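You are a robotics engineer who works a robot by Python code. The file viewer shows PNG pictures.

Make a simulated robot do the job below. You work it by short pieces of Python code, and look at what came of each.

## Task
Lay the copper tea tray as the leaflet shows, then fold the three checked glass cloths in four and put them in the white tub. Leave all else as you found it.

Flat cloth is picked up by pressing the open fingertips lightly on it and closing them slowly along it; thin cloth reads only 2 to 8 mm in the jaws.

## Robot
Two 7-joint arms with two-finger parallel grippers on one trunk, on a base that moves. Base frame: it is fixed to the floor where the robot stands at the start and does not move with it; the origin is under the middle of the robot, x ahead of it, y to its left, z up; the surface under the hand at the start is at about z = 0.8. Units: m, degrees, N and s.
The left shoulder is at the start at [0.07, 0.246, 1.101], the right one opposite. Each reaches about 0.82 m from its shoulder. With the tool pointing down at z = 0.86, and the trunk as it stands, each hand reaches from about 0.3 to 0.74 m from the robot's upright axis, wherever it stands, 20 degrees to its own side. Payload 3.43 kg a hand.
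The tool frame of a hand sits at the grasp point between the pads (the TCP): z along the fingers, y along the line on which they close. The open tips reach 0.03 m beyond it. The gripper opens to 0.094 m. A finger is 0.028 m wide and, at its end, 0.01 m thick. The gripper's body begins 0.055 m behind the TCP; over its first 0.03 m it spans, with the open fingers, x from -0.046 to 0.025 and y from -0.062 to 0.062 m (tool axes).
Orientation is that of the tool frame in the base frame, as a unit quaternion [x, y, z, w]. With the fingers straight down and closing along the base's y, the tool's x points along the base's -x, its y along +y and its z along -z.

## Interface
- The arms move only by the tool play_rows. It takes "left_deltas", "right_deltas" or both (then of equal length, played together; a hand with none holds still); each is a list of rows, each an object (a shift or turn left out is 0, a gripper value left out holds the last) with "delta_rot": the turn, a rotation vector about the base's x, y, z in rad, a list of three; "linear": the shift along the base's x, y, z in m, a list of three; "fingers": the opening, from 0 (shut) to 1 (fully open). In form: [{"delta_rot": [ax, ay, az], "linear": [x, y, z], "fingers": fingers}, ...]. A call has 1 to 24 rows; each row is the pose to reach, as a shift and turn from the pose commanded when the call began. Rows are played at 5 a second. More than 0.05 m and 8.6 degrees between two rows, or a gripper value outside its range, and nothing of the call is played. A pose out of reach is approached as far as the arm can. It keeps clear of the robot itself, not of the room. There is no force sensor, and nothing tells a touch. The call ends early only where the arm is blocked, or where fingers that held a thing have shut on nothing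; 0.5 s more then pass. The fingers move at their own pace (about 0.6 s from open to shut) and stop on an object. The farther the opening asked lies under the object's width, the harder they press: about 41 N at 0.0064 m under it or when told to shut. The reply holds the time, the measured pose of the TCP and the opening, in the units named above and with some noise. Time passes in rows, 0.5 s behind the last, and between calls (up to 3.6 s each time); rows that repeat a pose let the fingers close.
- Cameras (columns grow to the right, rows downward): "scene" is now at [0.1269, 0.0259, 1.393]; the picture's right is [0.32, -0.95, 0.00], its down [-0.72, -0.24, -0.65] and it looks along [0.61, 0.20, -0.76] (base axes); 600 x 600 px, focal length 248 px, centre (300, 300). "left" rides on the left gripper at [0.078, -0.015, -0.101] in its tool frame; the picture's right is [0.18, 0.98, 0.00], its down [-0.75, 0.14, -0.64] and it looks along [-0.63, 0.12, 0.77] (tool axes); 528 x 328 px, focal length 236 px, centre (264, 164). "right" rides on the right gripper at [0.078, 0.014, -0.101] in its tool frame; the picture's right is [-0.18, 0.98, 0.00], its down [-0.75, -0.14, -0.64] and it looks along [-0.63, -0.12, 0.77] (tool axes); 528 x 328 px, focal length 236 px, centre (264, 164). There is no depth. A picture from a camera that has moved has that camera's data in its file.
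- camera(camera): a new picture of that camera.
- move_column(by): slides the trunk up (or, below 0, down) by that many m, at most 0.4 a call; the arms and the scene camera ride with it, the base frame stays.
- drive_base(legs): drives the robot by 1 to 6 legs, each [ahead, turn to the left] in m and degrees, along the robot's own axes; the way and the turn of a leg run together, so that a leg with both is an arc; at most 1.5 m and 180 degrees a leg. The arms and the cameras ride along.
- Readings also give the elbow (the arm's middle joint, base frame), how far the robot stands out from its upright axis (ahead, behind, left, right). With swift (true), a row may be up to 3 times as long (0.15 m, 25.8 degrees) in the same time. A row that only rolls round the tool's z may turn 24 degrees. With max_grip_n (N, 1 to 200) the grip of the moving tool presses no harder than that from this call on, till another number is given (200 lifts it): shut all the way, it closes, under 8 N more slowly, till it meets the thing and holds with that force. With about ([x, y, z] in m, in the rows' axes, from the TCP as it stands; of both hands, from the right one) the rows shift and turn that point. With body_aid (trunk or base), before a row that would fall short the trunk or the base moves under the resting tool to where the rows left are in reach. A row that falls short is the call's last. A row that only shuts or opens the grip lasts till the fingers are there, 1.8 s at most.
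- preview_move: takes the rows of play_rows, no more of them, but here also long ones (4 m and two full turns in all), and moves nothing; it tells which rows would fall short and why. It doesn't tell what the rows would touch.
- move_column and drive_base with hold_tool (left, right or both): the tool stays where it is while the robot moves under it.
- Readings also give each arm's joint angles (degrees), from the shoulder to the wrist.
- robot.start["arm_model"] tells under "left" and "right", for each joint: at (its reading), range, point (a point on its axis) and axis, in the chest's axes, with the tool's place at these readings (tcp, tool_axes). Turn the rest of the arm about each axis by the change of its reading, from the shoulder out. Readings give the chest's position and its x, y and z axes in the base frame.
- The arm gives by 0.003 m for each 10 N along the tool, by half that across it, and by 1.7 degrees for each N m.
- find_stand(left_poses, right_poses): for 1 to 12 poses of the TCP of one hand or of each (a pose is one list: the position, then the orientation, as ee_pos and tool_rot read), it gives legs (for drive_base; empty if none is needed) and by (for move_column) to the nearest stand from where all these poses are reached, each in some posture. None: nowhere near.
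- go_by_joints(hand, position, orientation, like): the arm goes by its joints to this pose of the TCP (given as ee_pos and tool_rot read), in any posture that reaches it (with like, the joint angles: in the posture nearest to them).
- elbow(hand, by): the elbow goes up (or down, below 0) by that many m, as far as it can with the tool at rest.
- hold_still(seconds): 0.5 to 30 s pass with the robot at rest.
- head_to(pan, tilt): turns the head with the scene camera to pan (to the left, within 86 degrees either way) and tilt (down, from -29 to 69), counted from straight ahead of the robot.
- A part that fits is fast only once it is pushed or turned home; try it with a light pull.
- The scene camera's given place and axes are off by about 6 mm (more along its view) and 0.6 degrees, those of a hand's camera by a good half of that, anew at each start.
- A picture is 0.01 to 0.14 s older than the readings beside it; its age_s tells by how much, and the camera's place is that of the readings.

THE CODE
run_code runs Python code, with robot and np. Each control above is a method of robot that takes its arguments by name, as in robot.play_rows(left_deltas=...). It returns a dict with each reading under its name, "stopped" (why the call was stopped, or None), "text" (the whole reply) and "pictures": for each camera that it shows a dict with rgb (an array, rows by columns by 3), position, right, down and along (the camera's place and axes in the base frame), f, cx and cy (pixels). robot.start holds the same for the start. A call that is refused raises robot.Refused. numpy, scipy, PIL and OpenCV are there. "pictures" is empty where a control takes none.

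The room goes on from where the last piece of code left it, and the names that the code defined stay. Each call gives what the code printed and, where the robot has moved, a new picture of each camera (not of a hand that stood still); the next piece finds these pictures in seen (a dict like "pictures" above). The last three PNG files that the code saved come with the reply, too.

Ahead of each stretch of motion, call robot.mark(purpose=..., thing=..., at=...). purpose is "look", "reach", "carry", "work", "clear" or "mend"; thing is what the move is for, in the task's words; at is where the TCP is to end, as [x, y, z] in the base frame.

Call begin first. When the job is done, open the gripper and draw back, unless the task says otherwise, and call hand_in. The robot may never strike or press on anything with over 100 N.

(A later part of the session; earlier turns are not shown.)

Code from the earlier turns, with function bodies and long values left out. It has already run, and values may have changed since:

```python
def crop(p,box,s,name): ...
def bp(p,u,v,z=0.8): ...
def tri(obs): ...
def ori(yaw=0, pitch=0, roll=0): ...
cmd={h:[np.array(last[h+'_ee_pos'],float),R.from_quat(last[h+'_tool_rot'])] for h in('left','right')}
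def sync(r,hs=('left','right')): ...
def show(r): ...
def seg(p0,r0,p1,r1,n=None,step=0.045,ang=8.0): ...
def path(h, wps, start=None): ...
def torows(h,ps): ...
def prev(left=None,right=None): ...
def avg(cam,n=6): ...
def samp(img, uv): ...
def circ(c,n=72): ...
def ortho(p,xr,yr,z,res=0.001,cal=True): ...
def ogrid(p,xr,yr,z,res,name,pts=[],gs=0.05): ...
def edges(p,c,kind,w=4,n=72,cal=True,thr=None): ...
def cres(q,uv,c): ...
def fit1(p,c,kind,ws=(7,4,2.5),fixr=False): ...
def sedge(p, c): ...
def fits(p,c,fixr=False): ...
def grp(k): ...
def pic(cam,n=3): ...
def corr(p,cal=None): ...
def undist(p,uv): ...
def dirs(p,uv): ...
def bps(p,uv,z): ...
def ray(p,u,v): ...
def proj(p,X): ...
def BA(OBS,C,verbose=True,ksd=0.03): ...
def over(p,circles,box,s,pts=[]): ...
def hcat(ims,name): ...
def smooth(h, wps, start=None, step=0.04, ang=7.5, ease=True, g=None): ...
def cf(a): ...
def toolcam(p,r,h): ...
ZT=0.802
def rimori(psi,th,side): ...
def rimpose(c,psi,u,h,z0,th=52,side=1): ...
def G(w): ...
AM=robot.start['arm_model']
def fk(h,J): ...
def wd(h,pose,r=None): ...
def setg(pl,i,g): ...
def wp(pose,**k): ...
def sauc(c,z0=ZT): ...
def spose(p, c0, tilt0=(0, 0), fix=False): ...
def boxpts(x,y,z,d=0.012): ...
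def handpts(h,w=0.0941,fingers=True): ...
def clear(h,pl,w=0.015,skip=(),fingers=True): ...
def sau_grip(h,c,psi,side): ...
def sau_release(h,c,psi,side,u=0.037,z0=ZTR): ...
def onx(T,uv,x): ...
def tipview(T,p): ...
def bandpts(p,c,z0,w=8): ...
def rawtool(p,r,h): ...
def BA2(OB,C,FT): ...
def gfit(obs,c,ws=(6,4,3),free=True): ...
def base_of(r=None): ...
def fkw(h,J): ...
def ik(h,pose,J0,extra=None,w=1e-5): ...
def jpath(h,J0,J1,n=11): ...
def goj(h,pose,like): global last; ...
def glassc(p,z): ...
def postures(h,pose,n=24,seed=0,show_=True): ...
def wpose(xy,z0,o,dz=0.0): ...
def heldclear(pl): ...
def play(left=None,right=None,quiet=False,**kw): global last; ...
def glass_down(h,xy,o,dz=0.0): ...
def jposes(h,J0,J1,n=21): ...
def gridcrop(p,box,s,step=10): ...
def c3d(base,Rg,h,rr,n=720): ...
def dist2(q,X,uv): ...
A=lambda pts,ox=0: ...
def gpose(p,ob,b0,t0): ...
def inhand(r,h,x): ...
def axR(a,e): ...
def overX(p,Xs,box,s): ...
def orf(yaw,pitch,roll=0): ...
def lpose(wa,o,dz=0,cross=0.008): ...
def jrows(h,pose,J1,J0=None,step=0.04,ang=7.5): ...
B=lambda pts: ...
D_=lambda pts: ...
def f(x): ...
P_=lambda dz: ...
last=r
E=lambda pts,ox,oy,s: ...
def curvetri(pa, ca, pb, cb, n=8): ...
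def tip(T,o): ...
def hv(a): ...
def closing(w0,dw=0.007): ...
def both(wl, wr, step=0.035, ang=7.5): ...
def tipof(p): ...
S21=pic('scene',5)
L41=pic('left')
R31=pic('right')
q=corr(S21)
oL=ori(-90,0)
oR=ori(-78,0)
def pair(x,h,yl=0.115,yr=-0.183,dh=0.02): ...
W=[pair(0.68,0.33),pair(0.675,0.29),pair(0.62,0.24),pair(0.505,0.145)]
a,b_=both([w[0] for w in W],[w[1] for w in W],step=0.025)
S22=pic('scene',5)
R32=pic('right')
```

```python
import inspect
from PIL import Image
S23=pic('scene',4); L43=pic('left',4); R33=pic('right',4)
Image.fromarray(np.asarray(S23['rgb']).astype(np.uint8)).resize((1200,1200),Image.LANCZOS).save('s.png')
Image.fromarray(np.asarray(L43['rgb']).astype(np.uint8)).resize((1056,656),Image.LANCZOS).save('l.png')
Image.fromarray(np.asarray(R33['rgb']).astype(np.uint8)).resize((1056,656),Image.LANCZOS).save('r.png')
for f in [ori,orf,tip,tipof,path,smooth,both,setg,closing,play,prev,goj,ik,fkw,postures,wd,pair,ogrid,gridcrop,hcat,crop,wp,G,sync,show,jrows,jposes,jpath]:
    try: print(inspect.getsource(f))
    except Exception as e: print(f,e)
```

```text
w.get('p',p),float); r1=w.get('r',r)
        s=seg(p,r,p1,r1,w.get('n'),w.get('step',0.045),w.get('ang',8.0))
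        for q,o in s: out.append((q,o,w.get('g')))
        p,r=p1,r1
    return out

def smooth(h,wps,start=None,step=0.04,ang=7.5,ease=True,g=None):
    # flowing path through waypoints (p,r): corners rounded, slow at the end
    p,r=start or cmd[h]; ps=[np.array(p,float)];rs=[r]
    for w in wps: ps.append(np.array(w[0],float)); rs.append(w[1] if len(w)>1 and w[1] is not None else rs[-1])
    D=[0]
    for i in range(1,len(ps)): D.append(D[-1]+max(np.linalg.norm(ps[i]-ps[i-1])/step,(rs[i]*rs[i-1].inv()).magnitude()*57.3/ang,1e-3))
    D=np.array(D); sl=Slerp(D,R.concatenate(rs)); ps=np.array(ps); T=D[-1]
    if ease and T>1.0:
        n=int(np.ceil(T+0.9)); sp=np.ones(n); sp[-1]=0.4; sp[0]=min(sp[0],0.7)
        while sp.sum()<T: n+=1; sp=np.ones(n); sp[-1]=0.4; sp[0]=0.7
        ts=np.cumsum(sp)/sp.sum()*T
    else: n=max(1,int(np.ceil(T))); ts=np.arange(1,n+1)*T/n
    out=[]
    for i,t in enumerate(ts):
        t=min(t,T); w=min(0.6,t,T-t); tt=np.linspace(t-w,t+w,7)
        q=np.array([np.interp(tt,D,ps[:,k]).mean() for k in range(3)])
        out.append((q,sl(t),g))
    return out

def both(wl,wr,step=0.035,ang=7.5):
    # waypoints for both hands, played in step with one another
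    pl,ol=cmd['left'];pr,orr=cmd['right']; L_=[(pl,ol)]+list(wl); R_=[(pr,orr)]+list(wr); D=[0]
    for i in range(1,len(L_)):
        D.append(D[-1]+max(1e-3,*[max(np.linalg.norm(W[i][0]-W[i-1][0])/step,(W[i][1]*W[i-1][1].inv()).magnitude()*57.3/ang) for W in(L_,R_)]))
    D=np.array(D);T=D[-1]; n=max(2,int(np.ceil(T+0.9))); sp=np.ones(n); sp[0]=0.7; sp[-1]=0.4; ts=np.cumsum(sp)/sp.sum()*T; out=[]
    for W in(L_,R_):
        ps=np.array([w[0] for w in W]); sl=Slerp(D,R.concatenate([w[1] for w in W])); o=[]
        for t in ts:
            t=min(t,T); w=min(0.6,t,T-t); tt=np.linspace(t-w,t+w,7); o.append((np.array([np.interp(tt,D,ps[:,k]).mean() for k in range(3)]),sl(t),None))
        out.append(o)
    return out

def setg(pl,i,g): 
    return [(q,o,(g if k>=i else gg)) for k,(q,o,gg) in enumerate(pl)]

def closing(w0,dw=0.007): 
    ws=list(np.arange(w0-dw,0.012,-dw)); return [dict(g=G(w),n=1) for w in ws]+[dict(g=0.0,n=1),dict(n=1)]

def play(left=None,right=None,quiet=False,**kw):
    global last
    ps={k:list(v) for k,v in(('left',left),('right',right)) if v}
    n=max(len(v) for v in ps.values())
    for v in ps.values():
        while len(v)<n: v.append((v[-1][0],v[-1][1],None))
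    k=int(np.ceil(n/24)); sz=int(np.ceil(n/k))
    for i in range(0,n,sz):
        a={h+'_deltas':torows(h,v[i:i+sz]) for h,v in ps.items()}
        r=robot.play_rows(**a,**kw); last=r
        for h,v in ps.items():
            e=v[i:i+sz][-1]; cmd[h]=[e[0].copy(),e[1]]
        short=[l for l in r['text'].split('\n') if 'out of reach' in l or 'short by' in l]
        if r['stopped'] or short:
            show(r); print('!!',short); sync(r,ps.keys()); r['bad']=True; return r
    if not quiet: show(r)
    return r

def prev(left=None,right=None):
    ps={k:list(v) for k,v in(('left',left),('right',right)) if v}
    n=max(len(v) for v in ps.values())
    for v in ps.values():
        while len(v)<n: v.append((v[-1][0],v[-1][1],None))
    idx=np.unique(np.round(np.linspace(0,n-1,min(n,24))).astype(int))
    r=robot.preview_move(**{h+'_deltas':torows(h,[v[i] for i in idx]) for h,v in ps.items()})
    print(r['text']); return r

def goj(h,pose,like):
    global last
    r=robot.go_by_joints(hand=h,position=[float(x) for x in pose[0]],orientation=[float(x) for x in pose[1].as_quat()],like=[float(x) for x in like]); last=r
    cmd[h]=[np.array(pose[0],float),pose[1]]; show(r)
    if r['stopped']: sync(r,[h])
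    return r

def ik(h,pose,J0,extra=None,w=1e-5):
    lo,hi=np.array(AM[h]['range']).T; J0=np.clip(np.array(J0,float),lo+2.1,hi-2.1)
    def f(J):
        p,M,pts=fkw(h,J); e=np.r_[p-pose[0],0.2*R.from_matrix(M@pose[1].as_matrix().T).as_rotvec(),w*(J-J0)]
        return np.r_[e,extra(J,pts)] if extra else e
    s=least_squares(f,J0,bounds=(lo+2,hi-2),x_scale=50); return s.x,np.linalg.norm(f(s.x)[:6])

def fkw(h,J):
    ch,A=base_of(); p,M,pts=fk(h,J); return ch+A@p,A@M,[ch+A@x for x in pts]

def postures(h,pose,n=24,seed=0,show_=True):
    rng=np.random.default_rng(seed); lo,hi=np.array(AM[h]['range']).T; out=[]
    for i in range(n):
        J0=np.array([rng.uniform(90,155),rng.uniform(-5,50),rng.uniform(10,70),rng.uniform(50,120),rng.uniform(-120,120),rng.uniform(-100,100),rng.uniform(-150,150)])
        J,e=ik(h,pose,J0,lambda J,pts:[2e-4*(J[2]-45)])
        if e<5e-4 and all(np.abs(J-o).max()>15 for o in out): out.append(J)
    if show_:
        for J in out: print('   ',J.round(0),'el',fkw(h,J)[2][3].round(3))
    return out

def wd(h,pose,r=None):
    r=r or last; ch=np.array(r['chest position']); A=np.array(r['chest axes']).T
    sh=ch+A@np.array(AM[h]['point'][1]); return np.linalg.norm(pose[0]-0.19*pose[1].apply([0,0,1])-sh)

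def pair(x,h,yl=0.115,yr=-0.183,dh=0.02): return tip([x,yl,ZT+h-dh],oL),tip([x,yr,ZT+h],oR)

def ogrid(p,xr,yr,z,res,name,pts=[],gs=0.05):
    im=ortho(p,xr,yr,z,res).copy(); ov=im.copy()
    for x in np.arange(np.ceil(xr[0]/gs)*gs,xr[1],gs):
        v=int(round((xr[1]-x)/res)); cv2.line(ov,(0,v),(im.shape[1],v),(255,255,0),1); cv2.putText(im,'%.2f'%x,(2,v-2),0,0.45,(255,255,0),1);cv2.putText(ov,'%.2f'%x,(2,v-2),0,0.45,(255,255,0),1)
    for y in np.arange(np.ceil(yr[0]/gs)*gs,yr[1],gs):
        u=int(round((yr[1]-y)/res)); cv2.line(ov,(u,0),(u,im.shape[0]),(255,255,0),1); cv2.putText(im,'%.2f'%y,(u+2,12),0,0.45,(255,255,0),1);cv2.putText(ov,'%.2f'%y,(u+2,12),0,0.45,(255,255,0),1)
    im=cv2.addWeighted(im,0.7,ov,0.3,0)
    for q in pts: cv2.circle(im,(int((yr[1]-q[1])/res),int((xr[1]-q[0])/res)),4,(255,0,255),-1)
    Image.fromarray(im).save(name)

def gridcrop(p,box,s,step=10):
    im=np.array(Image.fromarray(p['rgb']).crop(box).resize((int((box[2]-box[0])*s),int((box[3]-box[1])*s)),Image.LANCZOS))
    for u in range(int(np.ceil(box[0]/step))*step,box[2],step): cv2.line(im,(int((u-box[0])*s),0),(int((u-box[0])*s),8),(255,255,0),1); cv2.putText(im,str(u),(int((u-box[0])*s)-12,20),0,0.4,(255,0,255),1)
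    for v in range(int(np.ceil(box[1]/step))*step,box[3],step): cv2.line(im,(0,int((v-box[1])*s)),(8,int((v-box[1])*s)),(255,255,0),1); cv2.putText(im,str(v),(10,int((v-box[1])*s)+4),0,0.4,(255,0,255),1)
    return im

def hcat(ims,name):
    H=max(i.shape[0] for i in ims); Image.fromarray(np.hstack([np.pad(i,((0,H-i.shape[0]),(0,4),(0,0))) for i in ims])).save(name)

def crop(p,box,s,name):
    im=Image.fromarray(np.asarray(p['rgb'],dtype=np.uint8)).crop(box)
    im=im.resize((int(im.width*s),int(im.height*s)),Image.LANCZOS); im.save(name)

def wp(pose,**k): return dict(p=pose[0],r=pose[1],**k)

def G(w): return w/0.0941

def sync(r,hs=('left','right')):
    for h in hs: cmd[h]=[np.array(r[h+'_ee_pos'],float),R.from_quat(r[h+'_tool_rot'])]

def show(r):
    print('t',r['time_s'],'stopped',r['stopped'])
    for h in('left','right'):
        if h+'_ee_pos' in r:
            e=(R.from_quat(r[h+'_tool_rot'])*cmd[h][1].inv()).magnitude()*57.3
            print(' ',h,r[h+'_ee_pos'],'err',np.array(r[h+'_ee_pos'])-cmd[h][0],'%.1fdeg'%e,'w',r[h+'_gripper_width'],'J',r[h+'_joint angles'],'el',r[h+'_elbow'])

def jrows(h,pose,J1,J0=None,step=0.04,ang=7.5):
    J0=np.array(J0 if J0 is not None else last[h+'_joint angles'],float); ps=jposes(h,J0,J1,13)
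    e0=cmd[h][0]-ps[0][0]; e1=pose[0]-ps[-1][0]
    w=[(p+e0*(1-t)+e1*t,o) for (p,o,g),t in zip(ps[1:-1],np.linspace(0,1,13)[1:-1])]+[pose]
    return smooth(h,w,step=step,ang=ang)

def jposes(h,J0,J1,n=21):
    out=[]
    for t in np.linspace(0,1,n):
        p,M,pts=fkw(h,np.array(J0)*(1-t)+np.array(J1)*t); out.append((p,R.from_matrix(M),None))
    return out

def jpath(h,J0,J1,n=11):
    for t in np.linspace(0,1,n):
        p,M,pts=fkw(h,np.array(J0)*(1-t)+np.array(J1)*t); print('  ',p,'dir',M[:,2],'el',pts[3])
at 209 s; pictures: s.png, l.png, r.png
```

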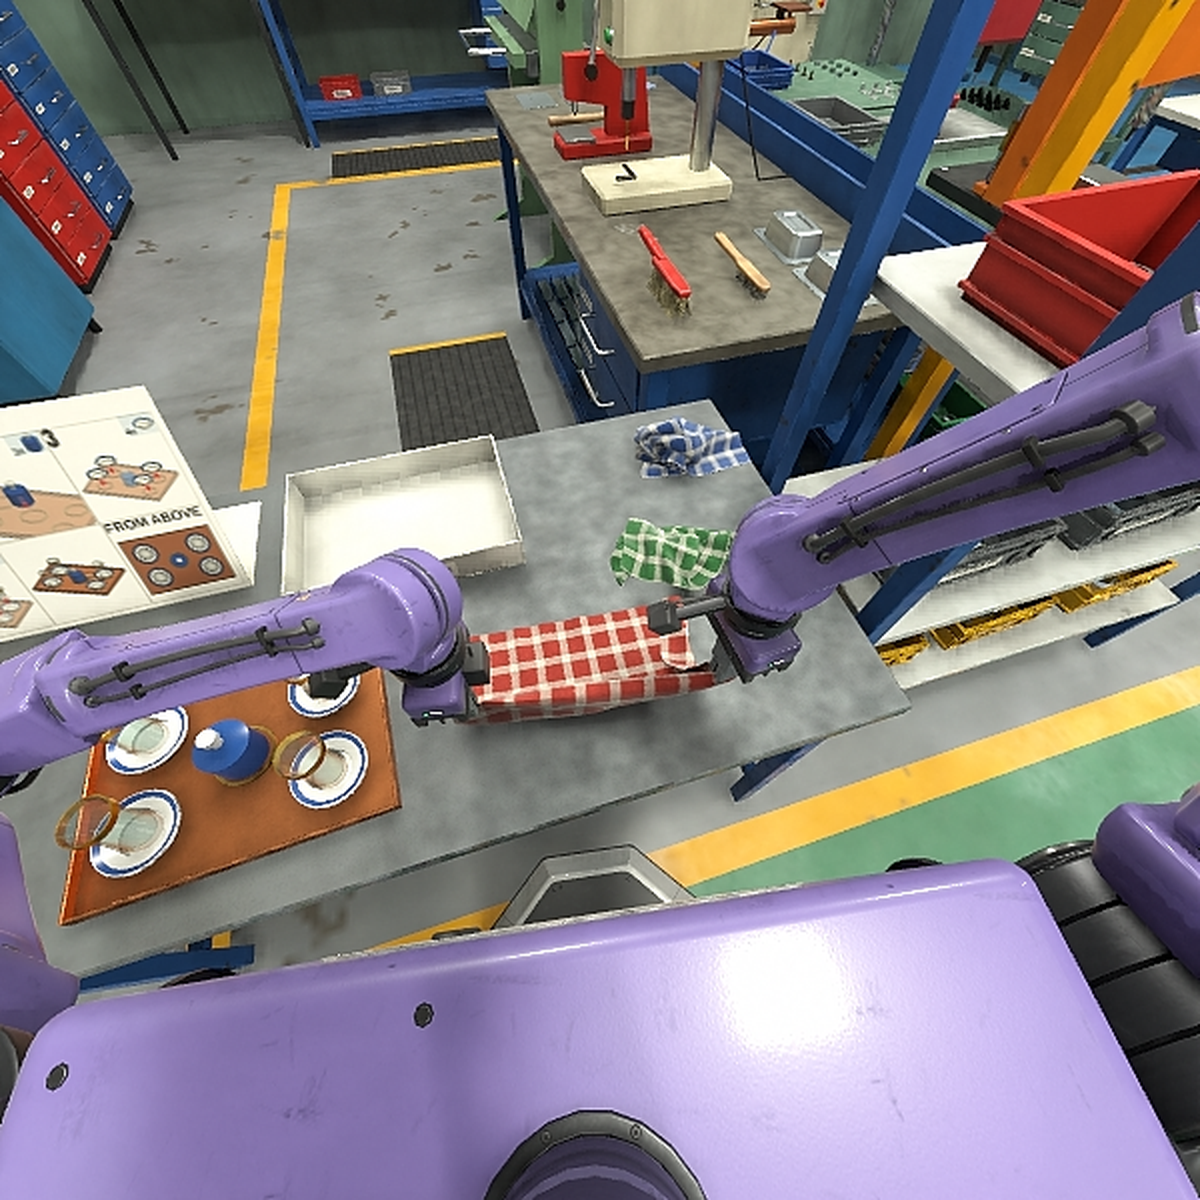

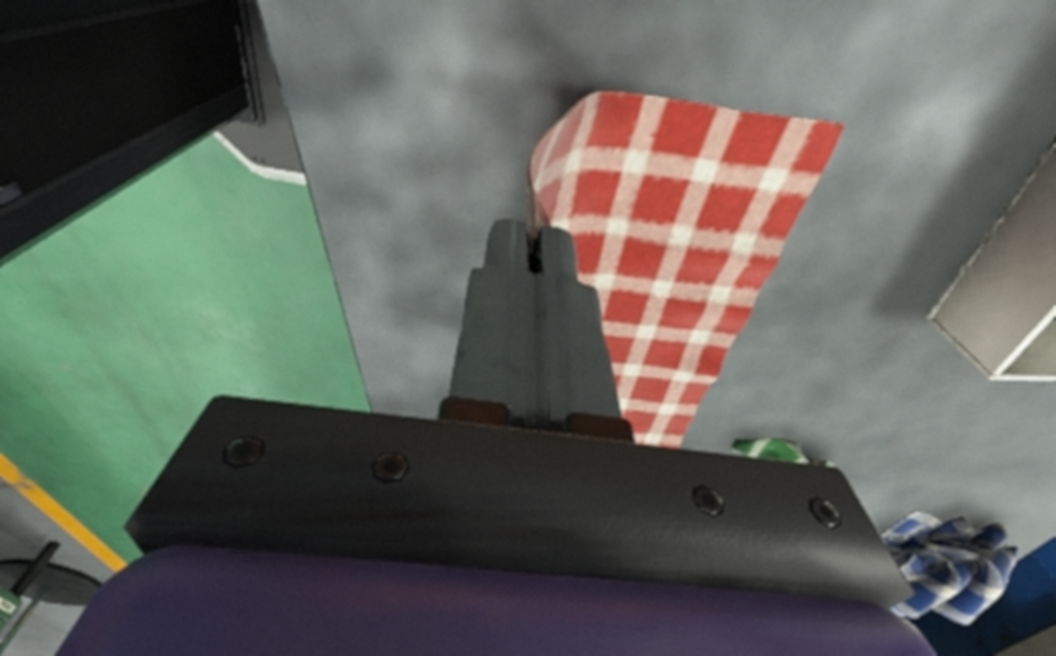

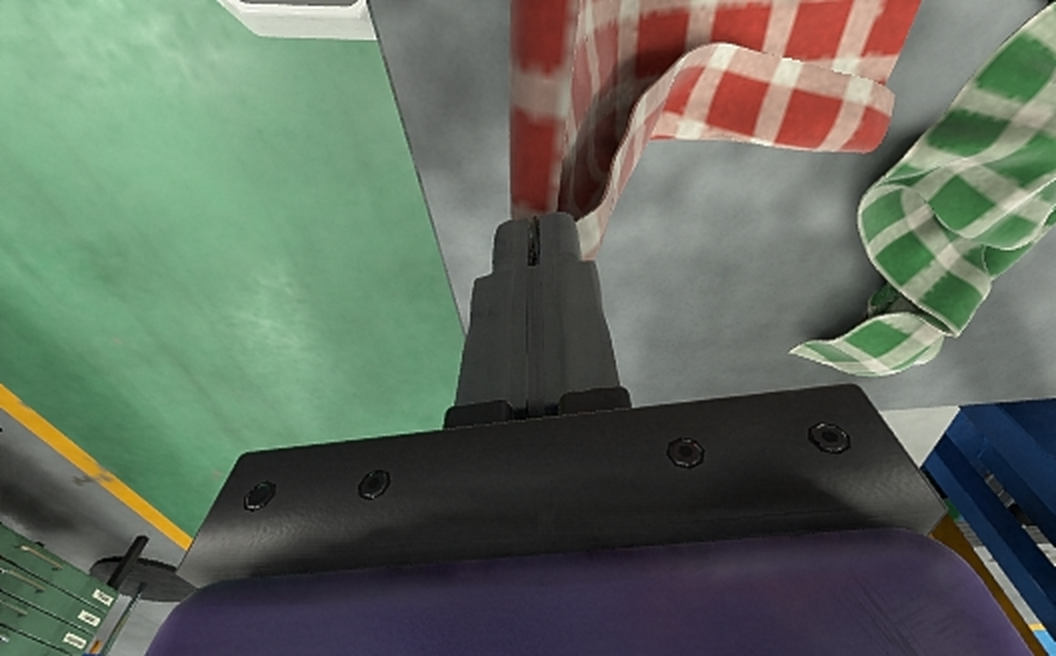

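```python
print(AM['right']['range'], AM['left']['range'])
J0=np.array(last['right_joint angles'],float); print(J0, last['right_elbow'])
for yaw in (102,95,90):
    pose=tip([0.505,-0.19,ZT+0.16],ori(yaw,0))
    J1,e=ik('right',pose,[J0[0],J0[1],J0[2],J0[3],J0[4]+180,-J0[5],J0[6]]); print(yaw,J1.round(0),e)
def trace(h,J0,J1,n=11):
    for t in np.linspace(0,1,n):
        p,M,pts=fkw(h,np.array(J0)*(1-t)+np.array(J1)*t); T=p+0.03*M[:,2]
        print('  tip',T.round(3),'dir',M[:,2].round(2),'xaz',round(np.degrees(np.arctan2(-M[1,0],-M[0,0]))),'el',pts[3].round(2),'cam',(p+M@[0.078,0.014,-0.101]).round(2))
trace('right',J0,J1)
```

```text
[[-66.0, 170.0], [-23.0, 147.0], [-147.0, 147.0], [2.0, 144.0], [-164.0, 164.0], [-164.0, 164.0], [-172.0, 172.0]] [[-66.0, 170.0], [-23.0, 147.0], [-147.0, 147.0], [2.0, 144.0], [-164.0, 164.0], [-164.0, 164.0], [-172.0, 172.0]]
[156.4  16.8  17.6 137.8 -36.1 -36.5 138.7] [0.368, -0.321, 1.441]
102 [160.  17.  16. 138. 129.  39. 114.] 1.2936520590395592e-06
95 [161.  16.  16. 138. 131.  38. 120.] 9.506735676908933e-07
90 [161.  15.  16. 138. 133.  37. 124.] 7.155750421908085e-07
  tip [ 0.504 -0.184  0.946] dir [-0.  0. -1.] xaz -78 el [ 0.37 -0.32  1.44] cam [ 0.5  -0.1   1.08]
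  tip [ 0.5   -0.144  0.952] dir [-0.02  0.18 -0.98] xaz -95 el [ 0.37 -0.32  1.44] cam [ 0.52 -0.09  1.09]
  tip [ 0.512 -0.112  0.962] dir [ 0.03  0.33 -0.94] xaz -115 el [ 0.36 -0.32  1.44] cam [ 0.55 -0.09  1.11]
  tip [ 0.534 -0.093  0.974] dir [ 0.13  0.42 -0.9 ] xaz -135 el [ 0.36 -0.32  1.44] cam [ 0.58 -0.11  1.12]
  tip [ 0.561 -0.09   0.983] dir [ 0.25  0.44 -0.86] xaz -157 el [ 0.36 -0.32  1.45] cam [ 0.6  -0.13  1.13]
  tip [ 0.584 -0.102  0.987] dir [ 0.36  0.38 -0.85] xaz -179 el [ 0.36 -0.32  1.45] cam [ 0.61 -0.16  1.12]
  tip [ 0.597 -0.125  0.986] dir [ 0.42  0.28 -0.86] xaz 161 el [ 0.36 -0.32  1.45] cam [ 0.61 -0.2   1.12]
  tip [ 0.596 -0.153  0.98 ] dir [ 0.41  0.16 -0.9 ] xaz 142 el [ 0.35 -0.32  1.45] cam [ 0.59 -0.23  1.11]
  tip [ 0.578 -0.177  0.972] dir [ 0.33  0.05 -0.94] xaz 124 el [ 0.35 -0.32  1.45] cam [ 0.57 -0.26  1.1 ]
  tip [ 0.546 -0.191  0.964] dir [ 0.19 -0.01 -0.98] xaz 107 el [ 0.35 -0.31  1.45] cam [ 0.53 -0.27  1.1 ]
  tip [ 0.505 -0.19   0.962] dir [ 0.  0. -1.] xaz 90 el [ 0.35 -0.31  1.45] cam [ 0.49 -0.27  1.09]
at 209 s; pictures: none, as the robot has not moved
```

```python
pose=tip([0.52,-0.19,ZT+0.17],ori(95,0))
J1,e=ik('right',pose,[161,16,16,138,131,38,120]); print(J1.round(0),e)
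robot.mark(purpose='mend',thing='red checked glass cloth',at=[float(x) for x in pose[0]])
r=goj('right',pose,J1)
```

```text
[160.  17.  16. 135. 131.  42. 117.] 3.732090702306174e-07
Traceback (most recent call last):
  File "code109", line 5, in <module>
    r=goj('right',pose,J1)
  File "code39", line 4, in goj
    r=robot.go_by_joints(hand=h,position=[float(x) for x in pose[0]],orientation=[float(x) for x in pose[1].as_quat()],like=[float(x) for x in like]); last=r
Refused: it found no way there; nothing moved
at 209 s; pictures: scene
```

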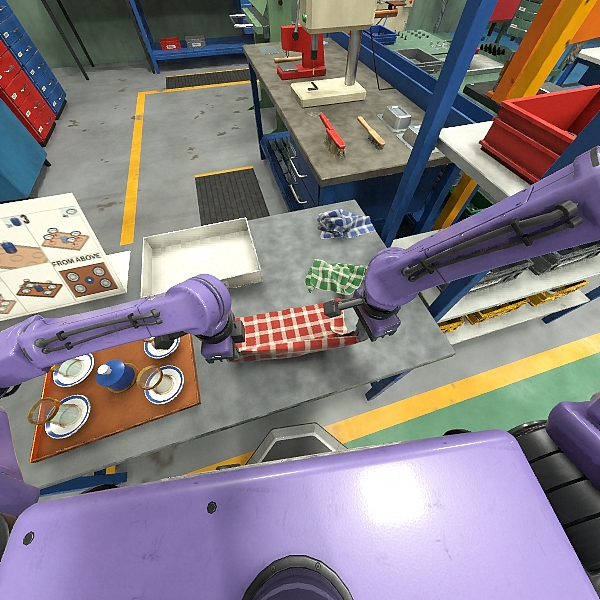

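```python
pl=jrows('right',pose,J1); print(len(pl))
r=prev(right=pl)
print(r.keys())
```

```text
28
right hand would fall short: row 23, 24 (row 23: joint 7 at its end (1 is at the shoulder); short by 0.002 m and 60.0 degrees; another posture of the arm reaches the last pose; with body_aid the robot looks for a place from which the rows are in reach)
dict_keys(['stopped', 'text', 'right hand would fall short', 'pictures'])
at 209 s; pictures: scene
```

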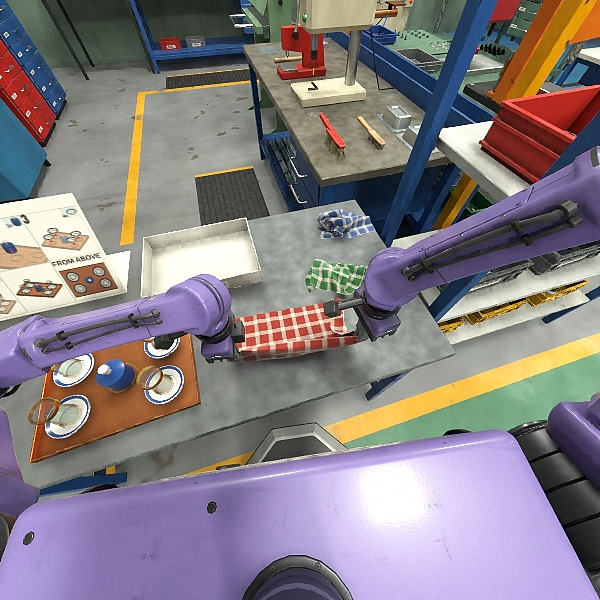

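```python
def viaJ(h,Js,pose_end,step=0.04,ang=7.5,m=6):
    ps=[]
    for a,b in zip(Js[:-1],Js[1:]):
        ps+=jposes(h,a,b,m+1)[1:]
    p0=fkw(h,Js[0])[0]; e0=cmd[h][0]-p0; e1=pose_end[0]-ps[-1][0]
    w=[(p+e0*(1-t)+e1*t,o) for (p,o,g),t in zip(ps[:-1],np.linspace(0,1,len(ps)+1)[1:-1])]+[pose_end]
    return smooth(h,w,step=step,ang=ang)
def mk(j5,j6,j7,t): 
    J=J0*(1-t)+J1*t; J=J.copy(); J[4:]=[j5,j6,j7]; return J
cands={'a':[J0,mk(-10,-15,139,.2),mk(-5,15,139,.4),mk(60,22,130,.7),J1],
       'b':[J0,mk(30,-22,139,.3),mk(100,-15,130,.6),mk(105,15,125,.8),J1],
       'c':[J0,mk(45,-20,135,.3),mk(50,20,130,.7),J1]}
PL={}
for k,Js in cands.items():
    PL[k]=viaJ('right',Js,pose); print(k,len(PL[k])); prev(right=PL[k])
    print(np.array([tipof((q,o)) if False else q+0.03*o.apply([0,0,1]) for q,o,g in PL[k]])[::3].round(3))
```

```text
a 29
right hand would fall short: row 23, 24 (row 23: joint 7 at its end (1 is at the shoulder); short by 0.003 m and 60.0 degrees; another posture of the arm reaches the last pose; with body_aid the robot looks for a place from which the rows are in reach)
[[ 0.506 -0.172  0.948]
 [ 0.521 -0.129  0.958]
 [ 0.562 -0.102  0.976]
 [ 0.624 -0.096  1.01 ]
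 [ 0.644 -0.117  1.017]
 [ 0.646 -0.143  1.011]
 [ 0.635 -0.167  1.001]
 [ 0.612 -0.193  0.989]
 [ 0.573 -0.203  0.977]
 [ 0.526 -0.193  0.972]]
b 29
right hand would fall short: row 23, 24 (row 23: joint 7 at its end (1 is at the shoulder); short by 0.003 m and 57.0 degrees; another posture of the arm reaches the last pose; with body_aid the robot looks for a place from which the rows are in reach)
[[ 0.501 -0.174  0.948]
 [ 0.492 -0.136  0.956]
 [ 0.499 -0.102  0.968]
 [ 0.517 -0.077  0.983]
 [ 0.539 -0.058  0.999]
 [ 0.566 -0.051  1.014]
 [ 0.593 -0.058  1.022]
 [ 0.603 -0.12   0.995]
 [ 0.579 -0.169  0.978]
 [ 0.528 -0.189  0.972]]
c 30
right hand would fall short: row 23, 24 (row 23: joint 7 at its end (1 is at the shoulder); short by 0.007 m and 61.0 degrees; another posture of the arm reaches the last pose; with body_aid the robot looks for a place from which the rows are in reach)
[[ 0.501 -0.174  0.948]
 [ 0.491 -0.136  0.955]
 [ 0.496 -0.101  0.968]
 [ 0.513 -0.075  0.983]
 [ 0.548 -0.069  0.993]
 [ 0.611 -0.112  0.999]
 [ 0.639 -0.162  1.005]
 [ 0.621 -0.189  0.993]
 [ 0.586 -0.203  0.98 ]
 [ 0.542 -0.198  0.973]]
at 209 s; pictures: scene
```

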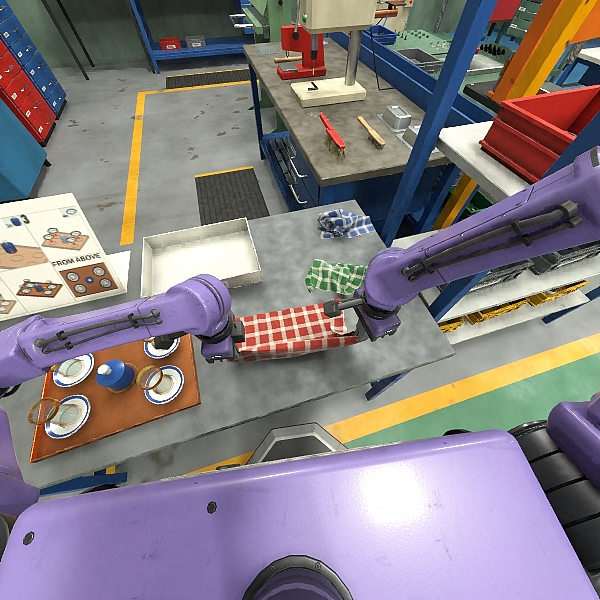

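```python
def prevU(h,pl):
    idx=np.unique(np.round(np.linspace(0,len(pl)-1,min(len(pl),24))).astype(int)); rows=torows(h,[pl[i] for i in idx]); pv=np.zeros(3)
    for rw in rows:
        v=np.array(rw['delta_rot']); a=np.linalg.norm(v)
        if a>1e-6:
            v2=v/a*(a-2*np.pi)
            if np.linalg.norm(v2-pv)<np.linalg.norm(v-pv): v=v2
        rw['delta_rot']=[float(x) for x in v]; pv=v
    r=robot.preview_move(**{h+'_deltas':rows}); print(r['text']); return r
pl=jrows('right',pose,J1)
r=prevU('right',pl)
for k in PL: r=prevU('right',PL[k])
```

```text
every row is in reach
every row is in reach
every row is in reach
every row is in reach
at 209 s; pictures: scene
```

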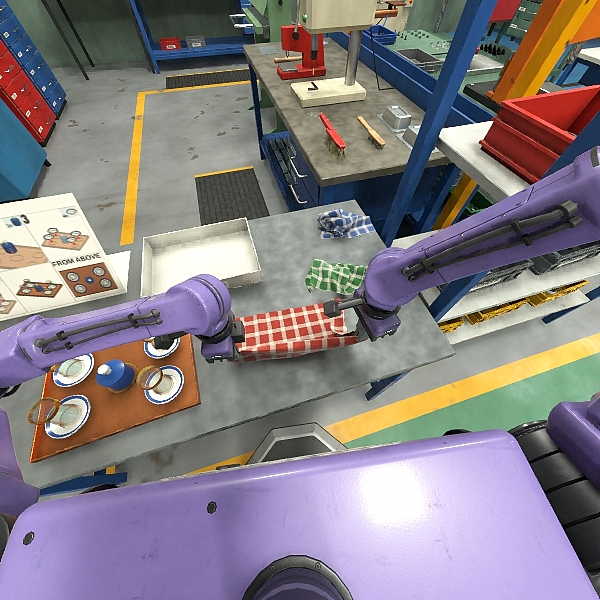

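```python
robot.mark(purpose='mend',thing='red checked glass cloth',at=[float(x) for x in pose[0]])
r=play(right=pl)
def snap(cams=('scene','left','right'),box=None):
    out={}
    for c in cams:
        p=pic(c,3); out[c]=p
        if c=='scene':
            b=box or (180,180,440,400); crop(p,b,1100/(b[2]-b[0]),'s.png')
        else: crop(p,(0,0,528,328),2,c[0]+'.png')
    return out
P=snap()
```

```text
t 217.2 stopped None
  left [0.5051, 0.1141, 0.9575] err [ 0.0001 -0.0009  0.0005] 0.3deg w 0.0028 J [71.3, 47.9, 98.4, 132.1, -64.4, -115.5, 31.3] el [0.435, 0.442, 1.13]
  right [0.5205, -0.19, 1.002] err [ 0.0005 -0.      0.    ] 0.2deg w 0.0017 J [144.5, 46.8, 33.7, 135.2, 89.8, 70.0, 131.0] el [0.372, -0.446, 1.352]
at 217 s; pictures: scene, right, s.png, l.png, r.png
```

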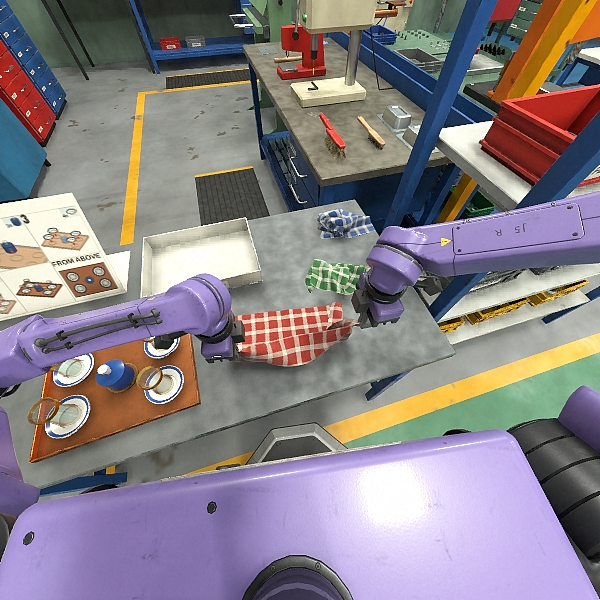

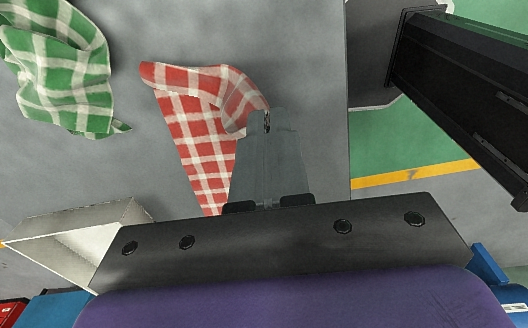

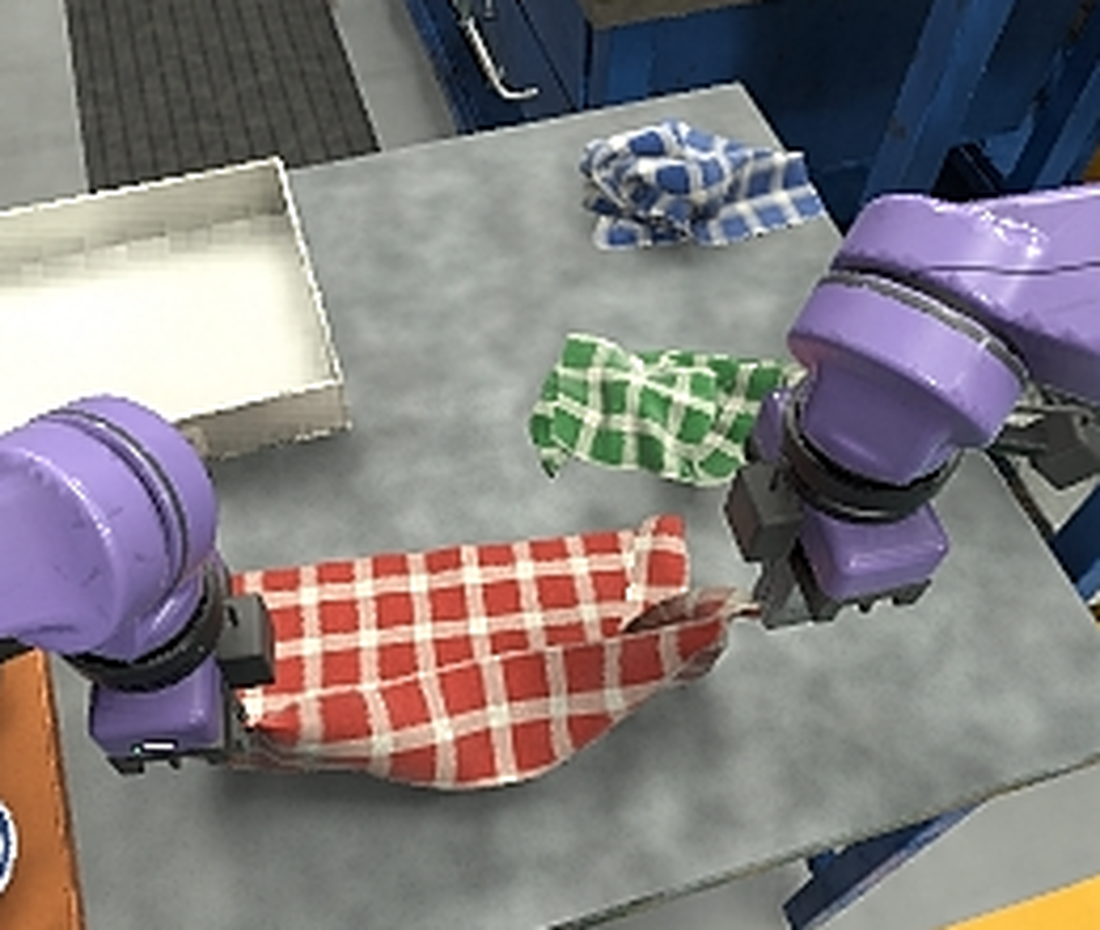

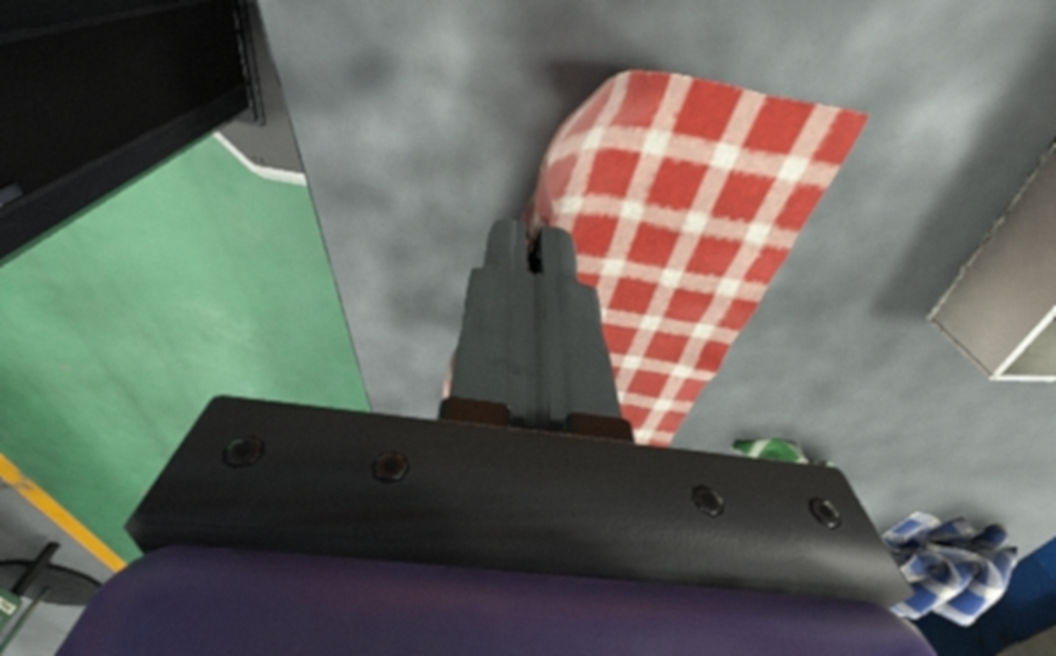

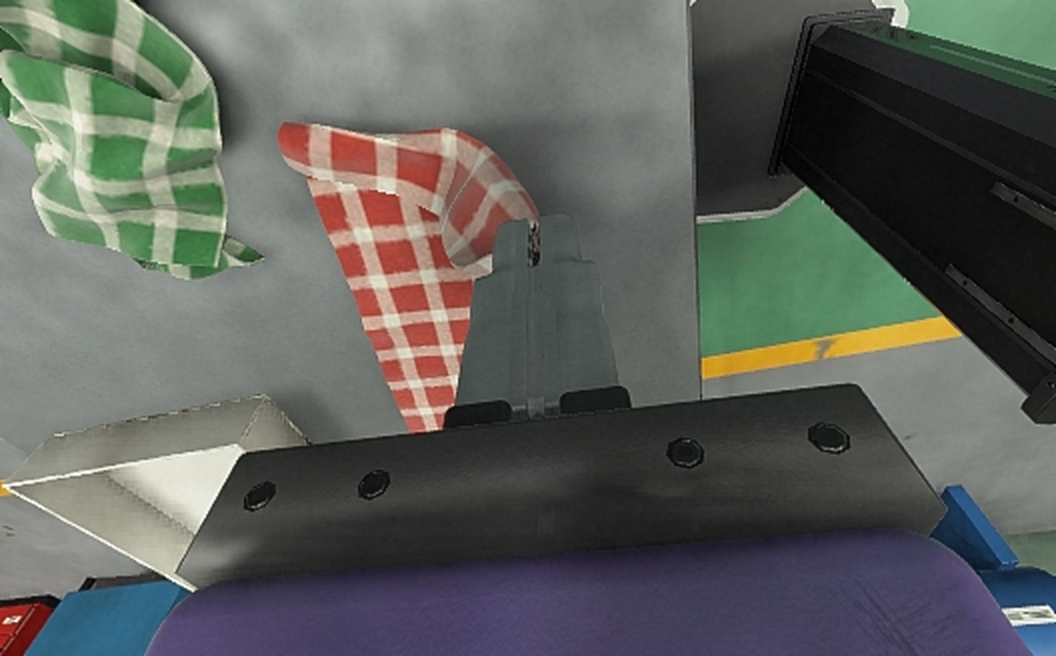

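```python
oR=ori(95,0)
wl=[tip([0.56,0.115,ZT+0.20],oL),tip([0.64,0.115,ZT+0.315],oL)]
wr=[tip([0.56,-0.222,ZT+0.22],oR),tip([0.64,-0.228,ZT+0.335],oR)]
pl_,pr_=both(wl,wr)
r=prev(left=pl_,right=pr_)
print(ik('right',wr[-1],last['right_joint angles'])[0].round(0), ik('left',wl[-1],last['left_joint angles'])[0].round(0))
if 'every row' in r['text']:
    robot.mark(purpose='work',thing='red checked glass cloth',at=[float(x) for x in wr[-1][0]])
    r=play(left=pl_,right=pr_)
    P=snap(box=(120,120,480,420))
```

```text
every row is in reach
[150.  40.  40. 102. 101.  98.  94.] [  99.   36.  102.   98.  -30. -134.   24.]
t 219.5 stopped None
  left [0.64, 0.1148, 1.1472] err [ 0.     -0.0002  0.0002] 0.3deg w 0.0028 J [98.7, 35.6, 102.3, 98.2, -29.7, -134.8, 25.1] el [0.478, 0.392, 1.24]
  right [0.6404, -0.2281, 1.1669] err [ 0.0004 -0.0001 -0.0001] 0.2deg w 0.0017 J [151.3, 39.4, 38.9, 101.7, 102.7, 96.6, 93.4] el [0.363, -0.415, 1.392]
at 222 s; pictures: scene, right, left, s.png, l.png, r.png
```

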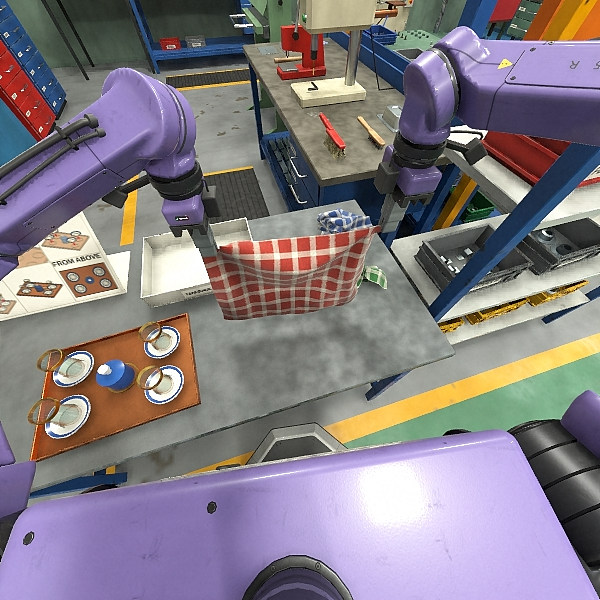

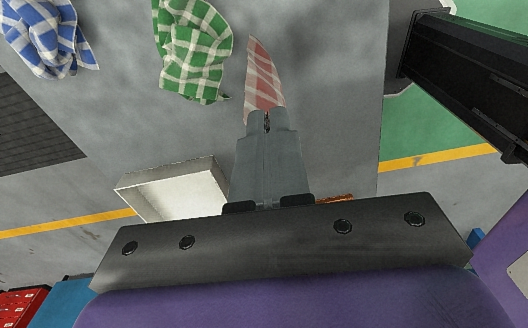

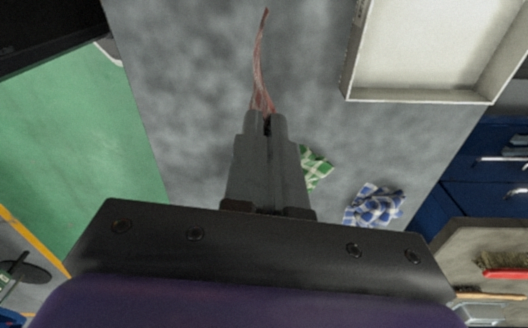

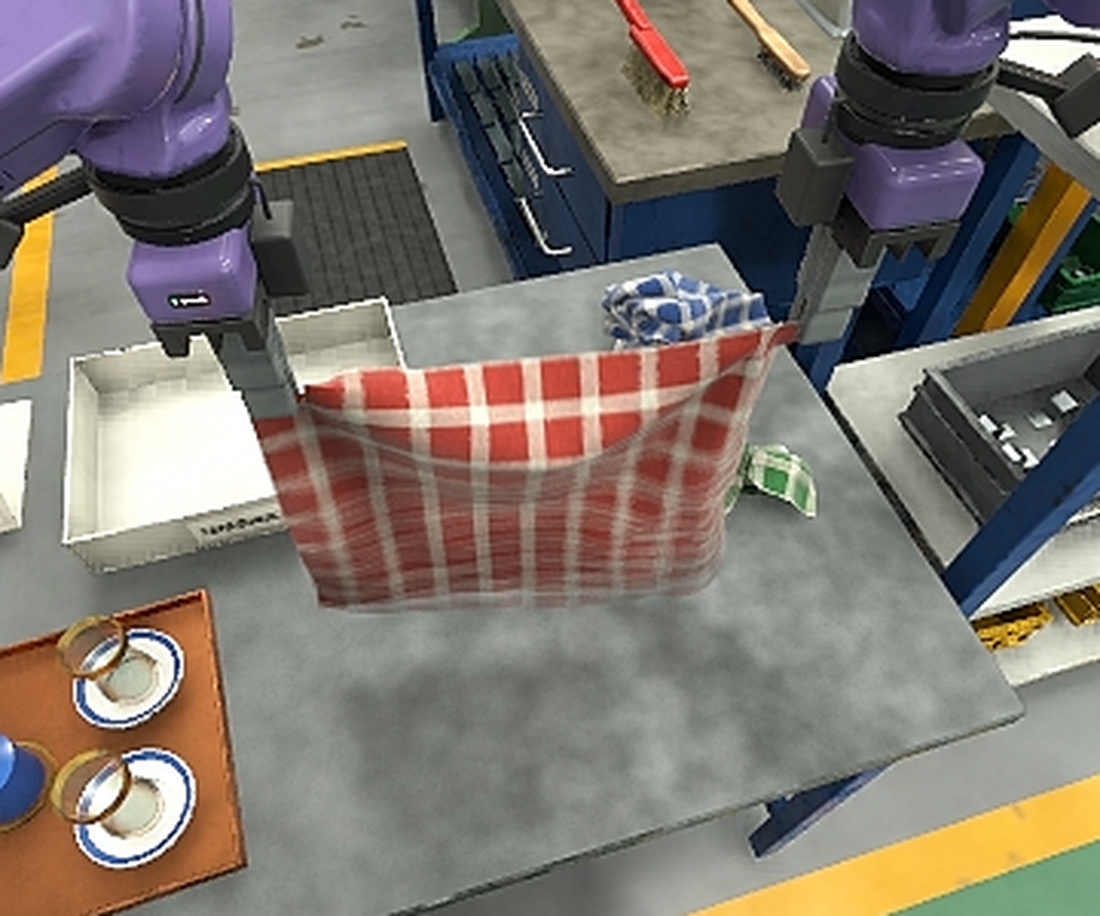

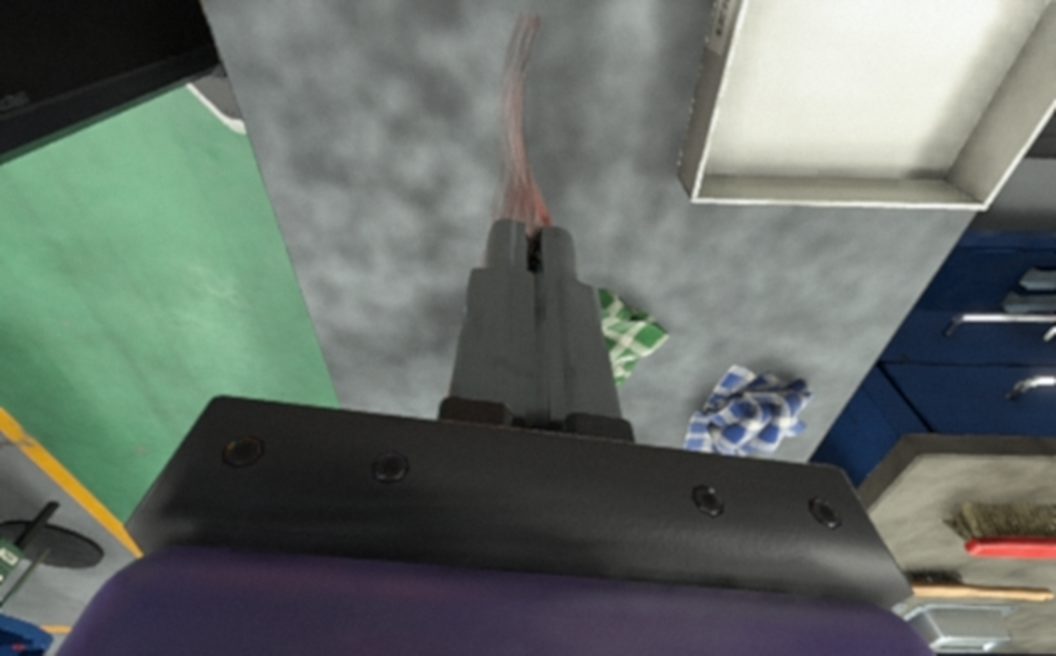

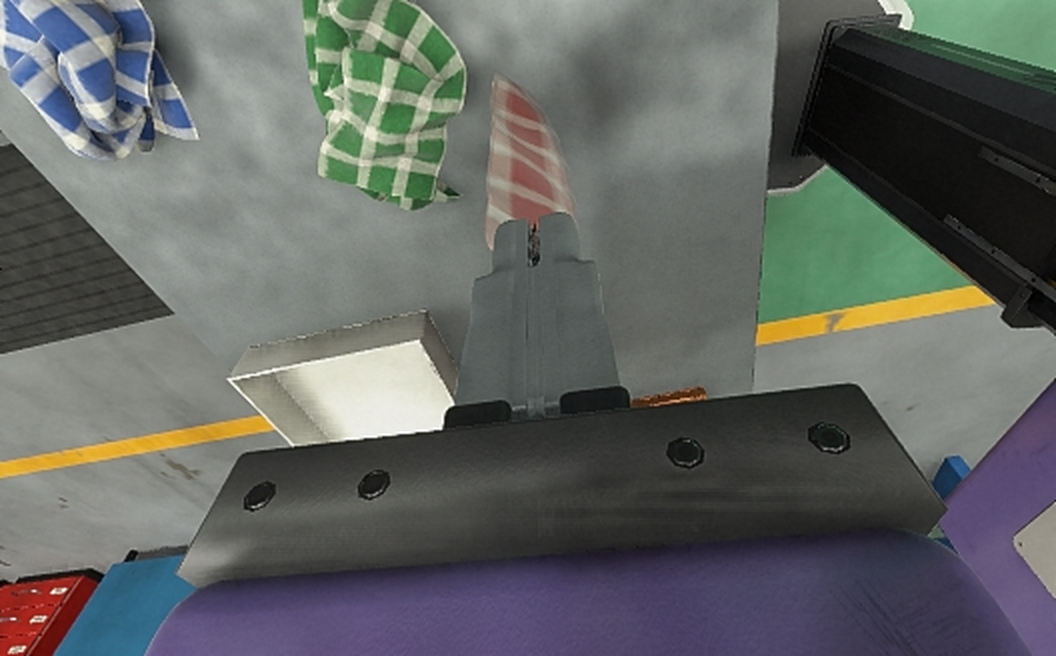

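```python
P=snap(box=(160,170,420,360))
print(robot.camera(camera='scene')['text'][:300])
```

```text
taken
at 223 s; pictures: s.png, l.png, r.png
```

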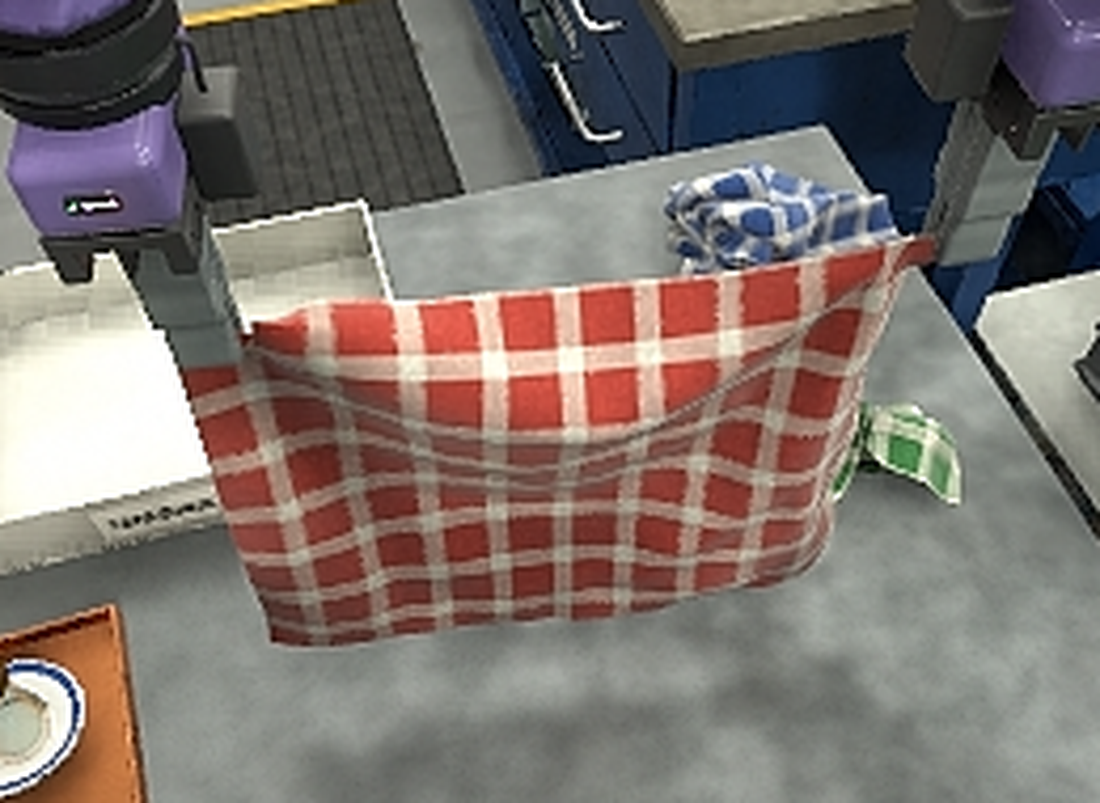

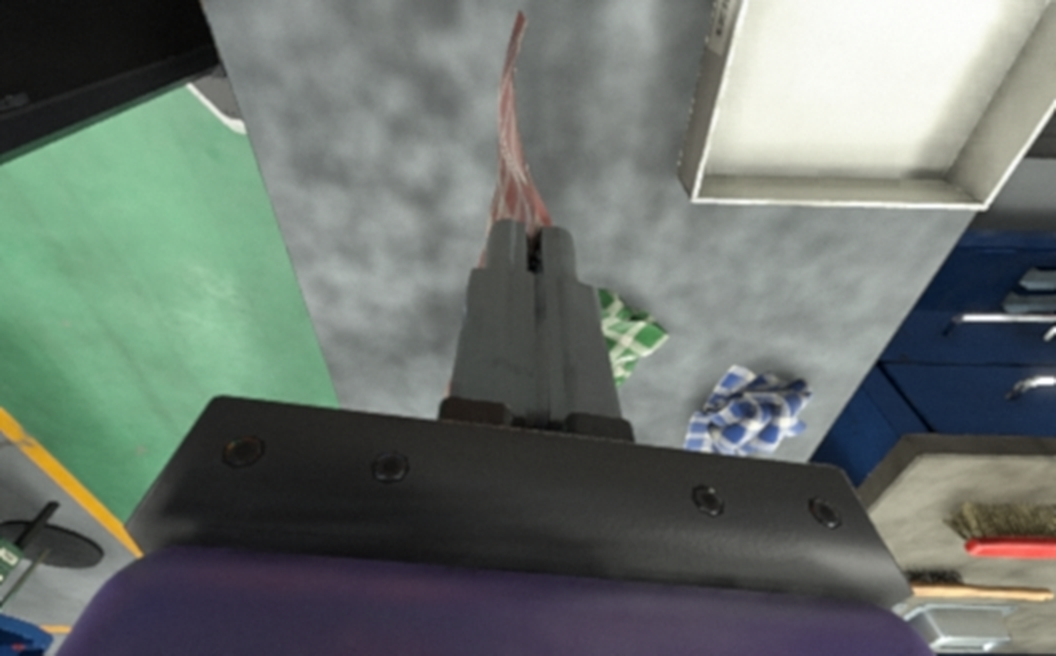

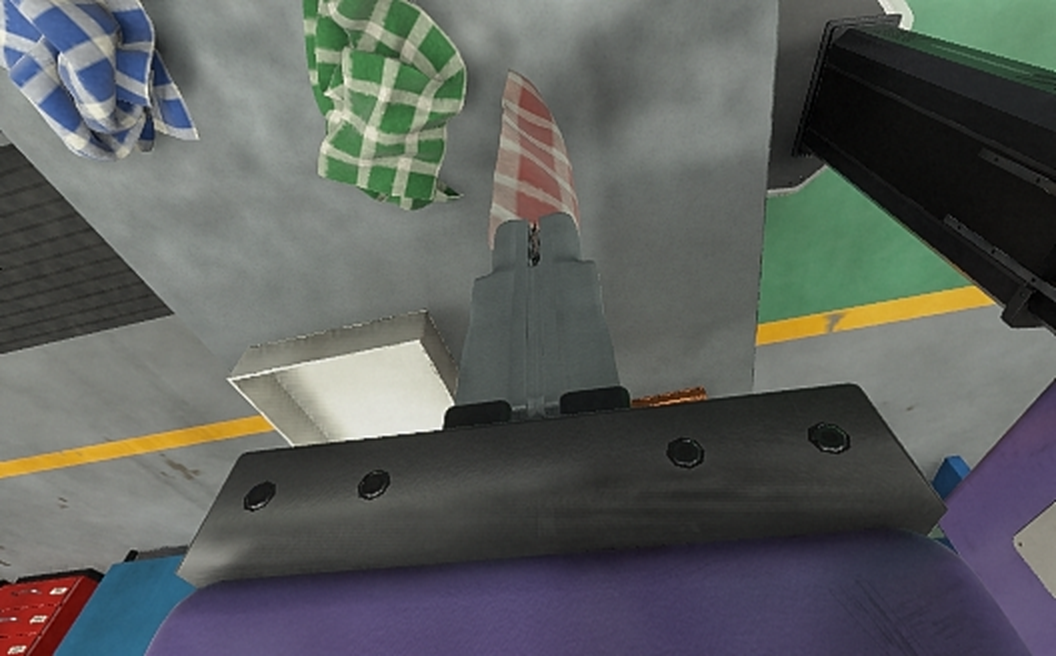

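```python
oR=ori(92,-42)
tgt=tip([0.64,-0.243,ZT+0.335],oR)
print(oR.apply([0,0,1]), oR.apply([-1,0,0]))
pr_=smooth('right',[tip([0.64,-0.235,ZT+0.335],ori(94,-21)),tgt])
r=prev(right=pr_); print(ik('right',tgt,last['right_joint angles'])[0].round(0))
if 'every row' in r['text']:
    robot.mark(purpose='work',thing='red checked glass cloth',at=[float(x) for x in tgt[0]])
    r=play(right=pr_)
```

```text
[ 0.0234 -0.6687 -0.7431] [-0.0259  0.7427 -0.6691]
every row is in reach
[152.   9.  32. 101.  88. 108. 100.]
t 225.0 stopped None
  left [0.6403, 0.1144, 1.147] err [ 0.0003 -0.0006  0.    ] 0.3deg w 0.0028 J [98.7, 35.6, 102.3, 98.2, -29.8, -134.7, 25.1] el [0.478, 0.391, 1.24]
  right [0.64, -0.2225, 1.1593] err [0.0007 0.0004 0.    ] 0.2deg w 0.0017 J [151.7, 9.3, 32.3, 100.8, 87.3, 108.9, 100.6] el [0.388, -0.277, 1.438]
at 225 s; pictures: scene, right
```

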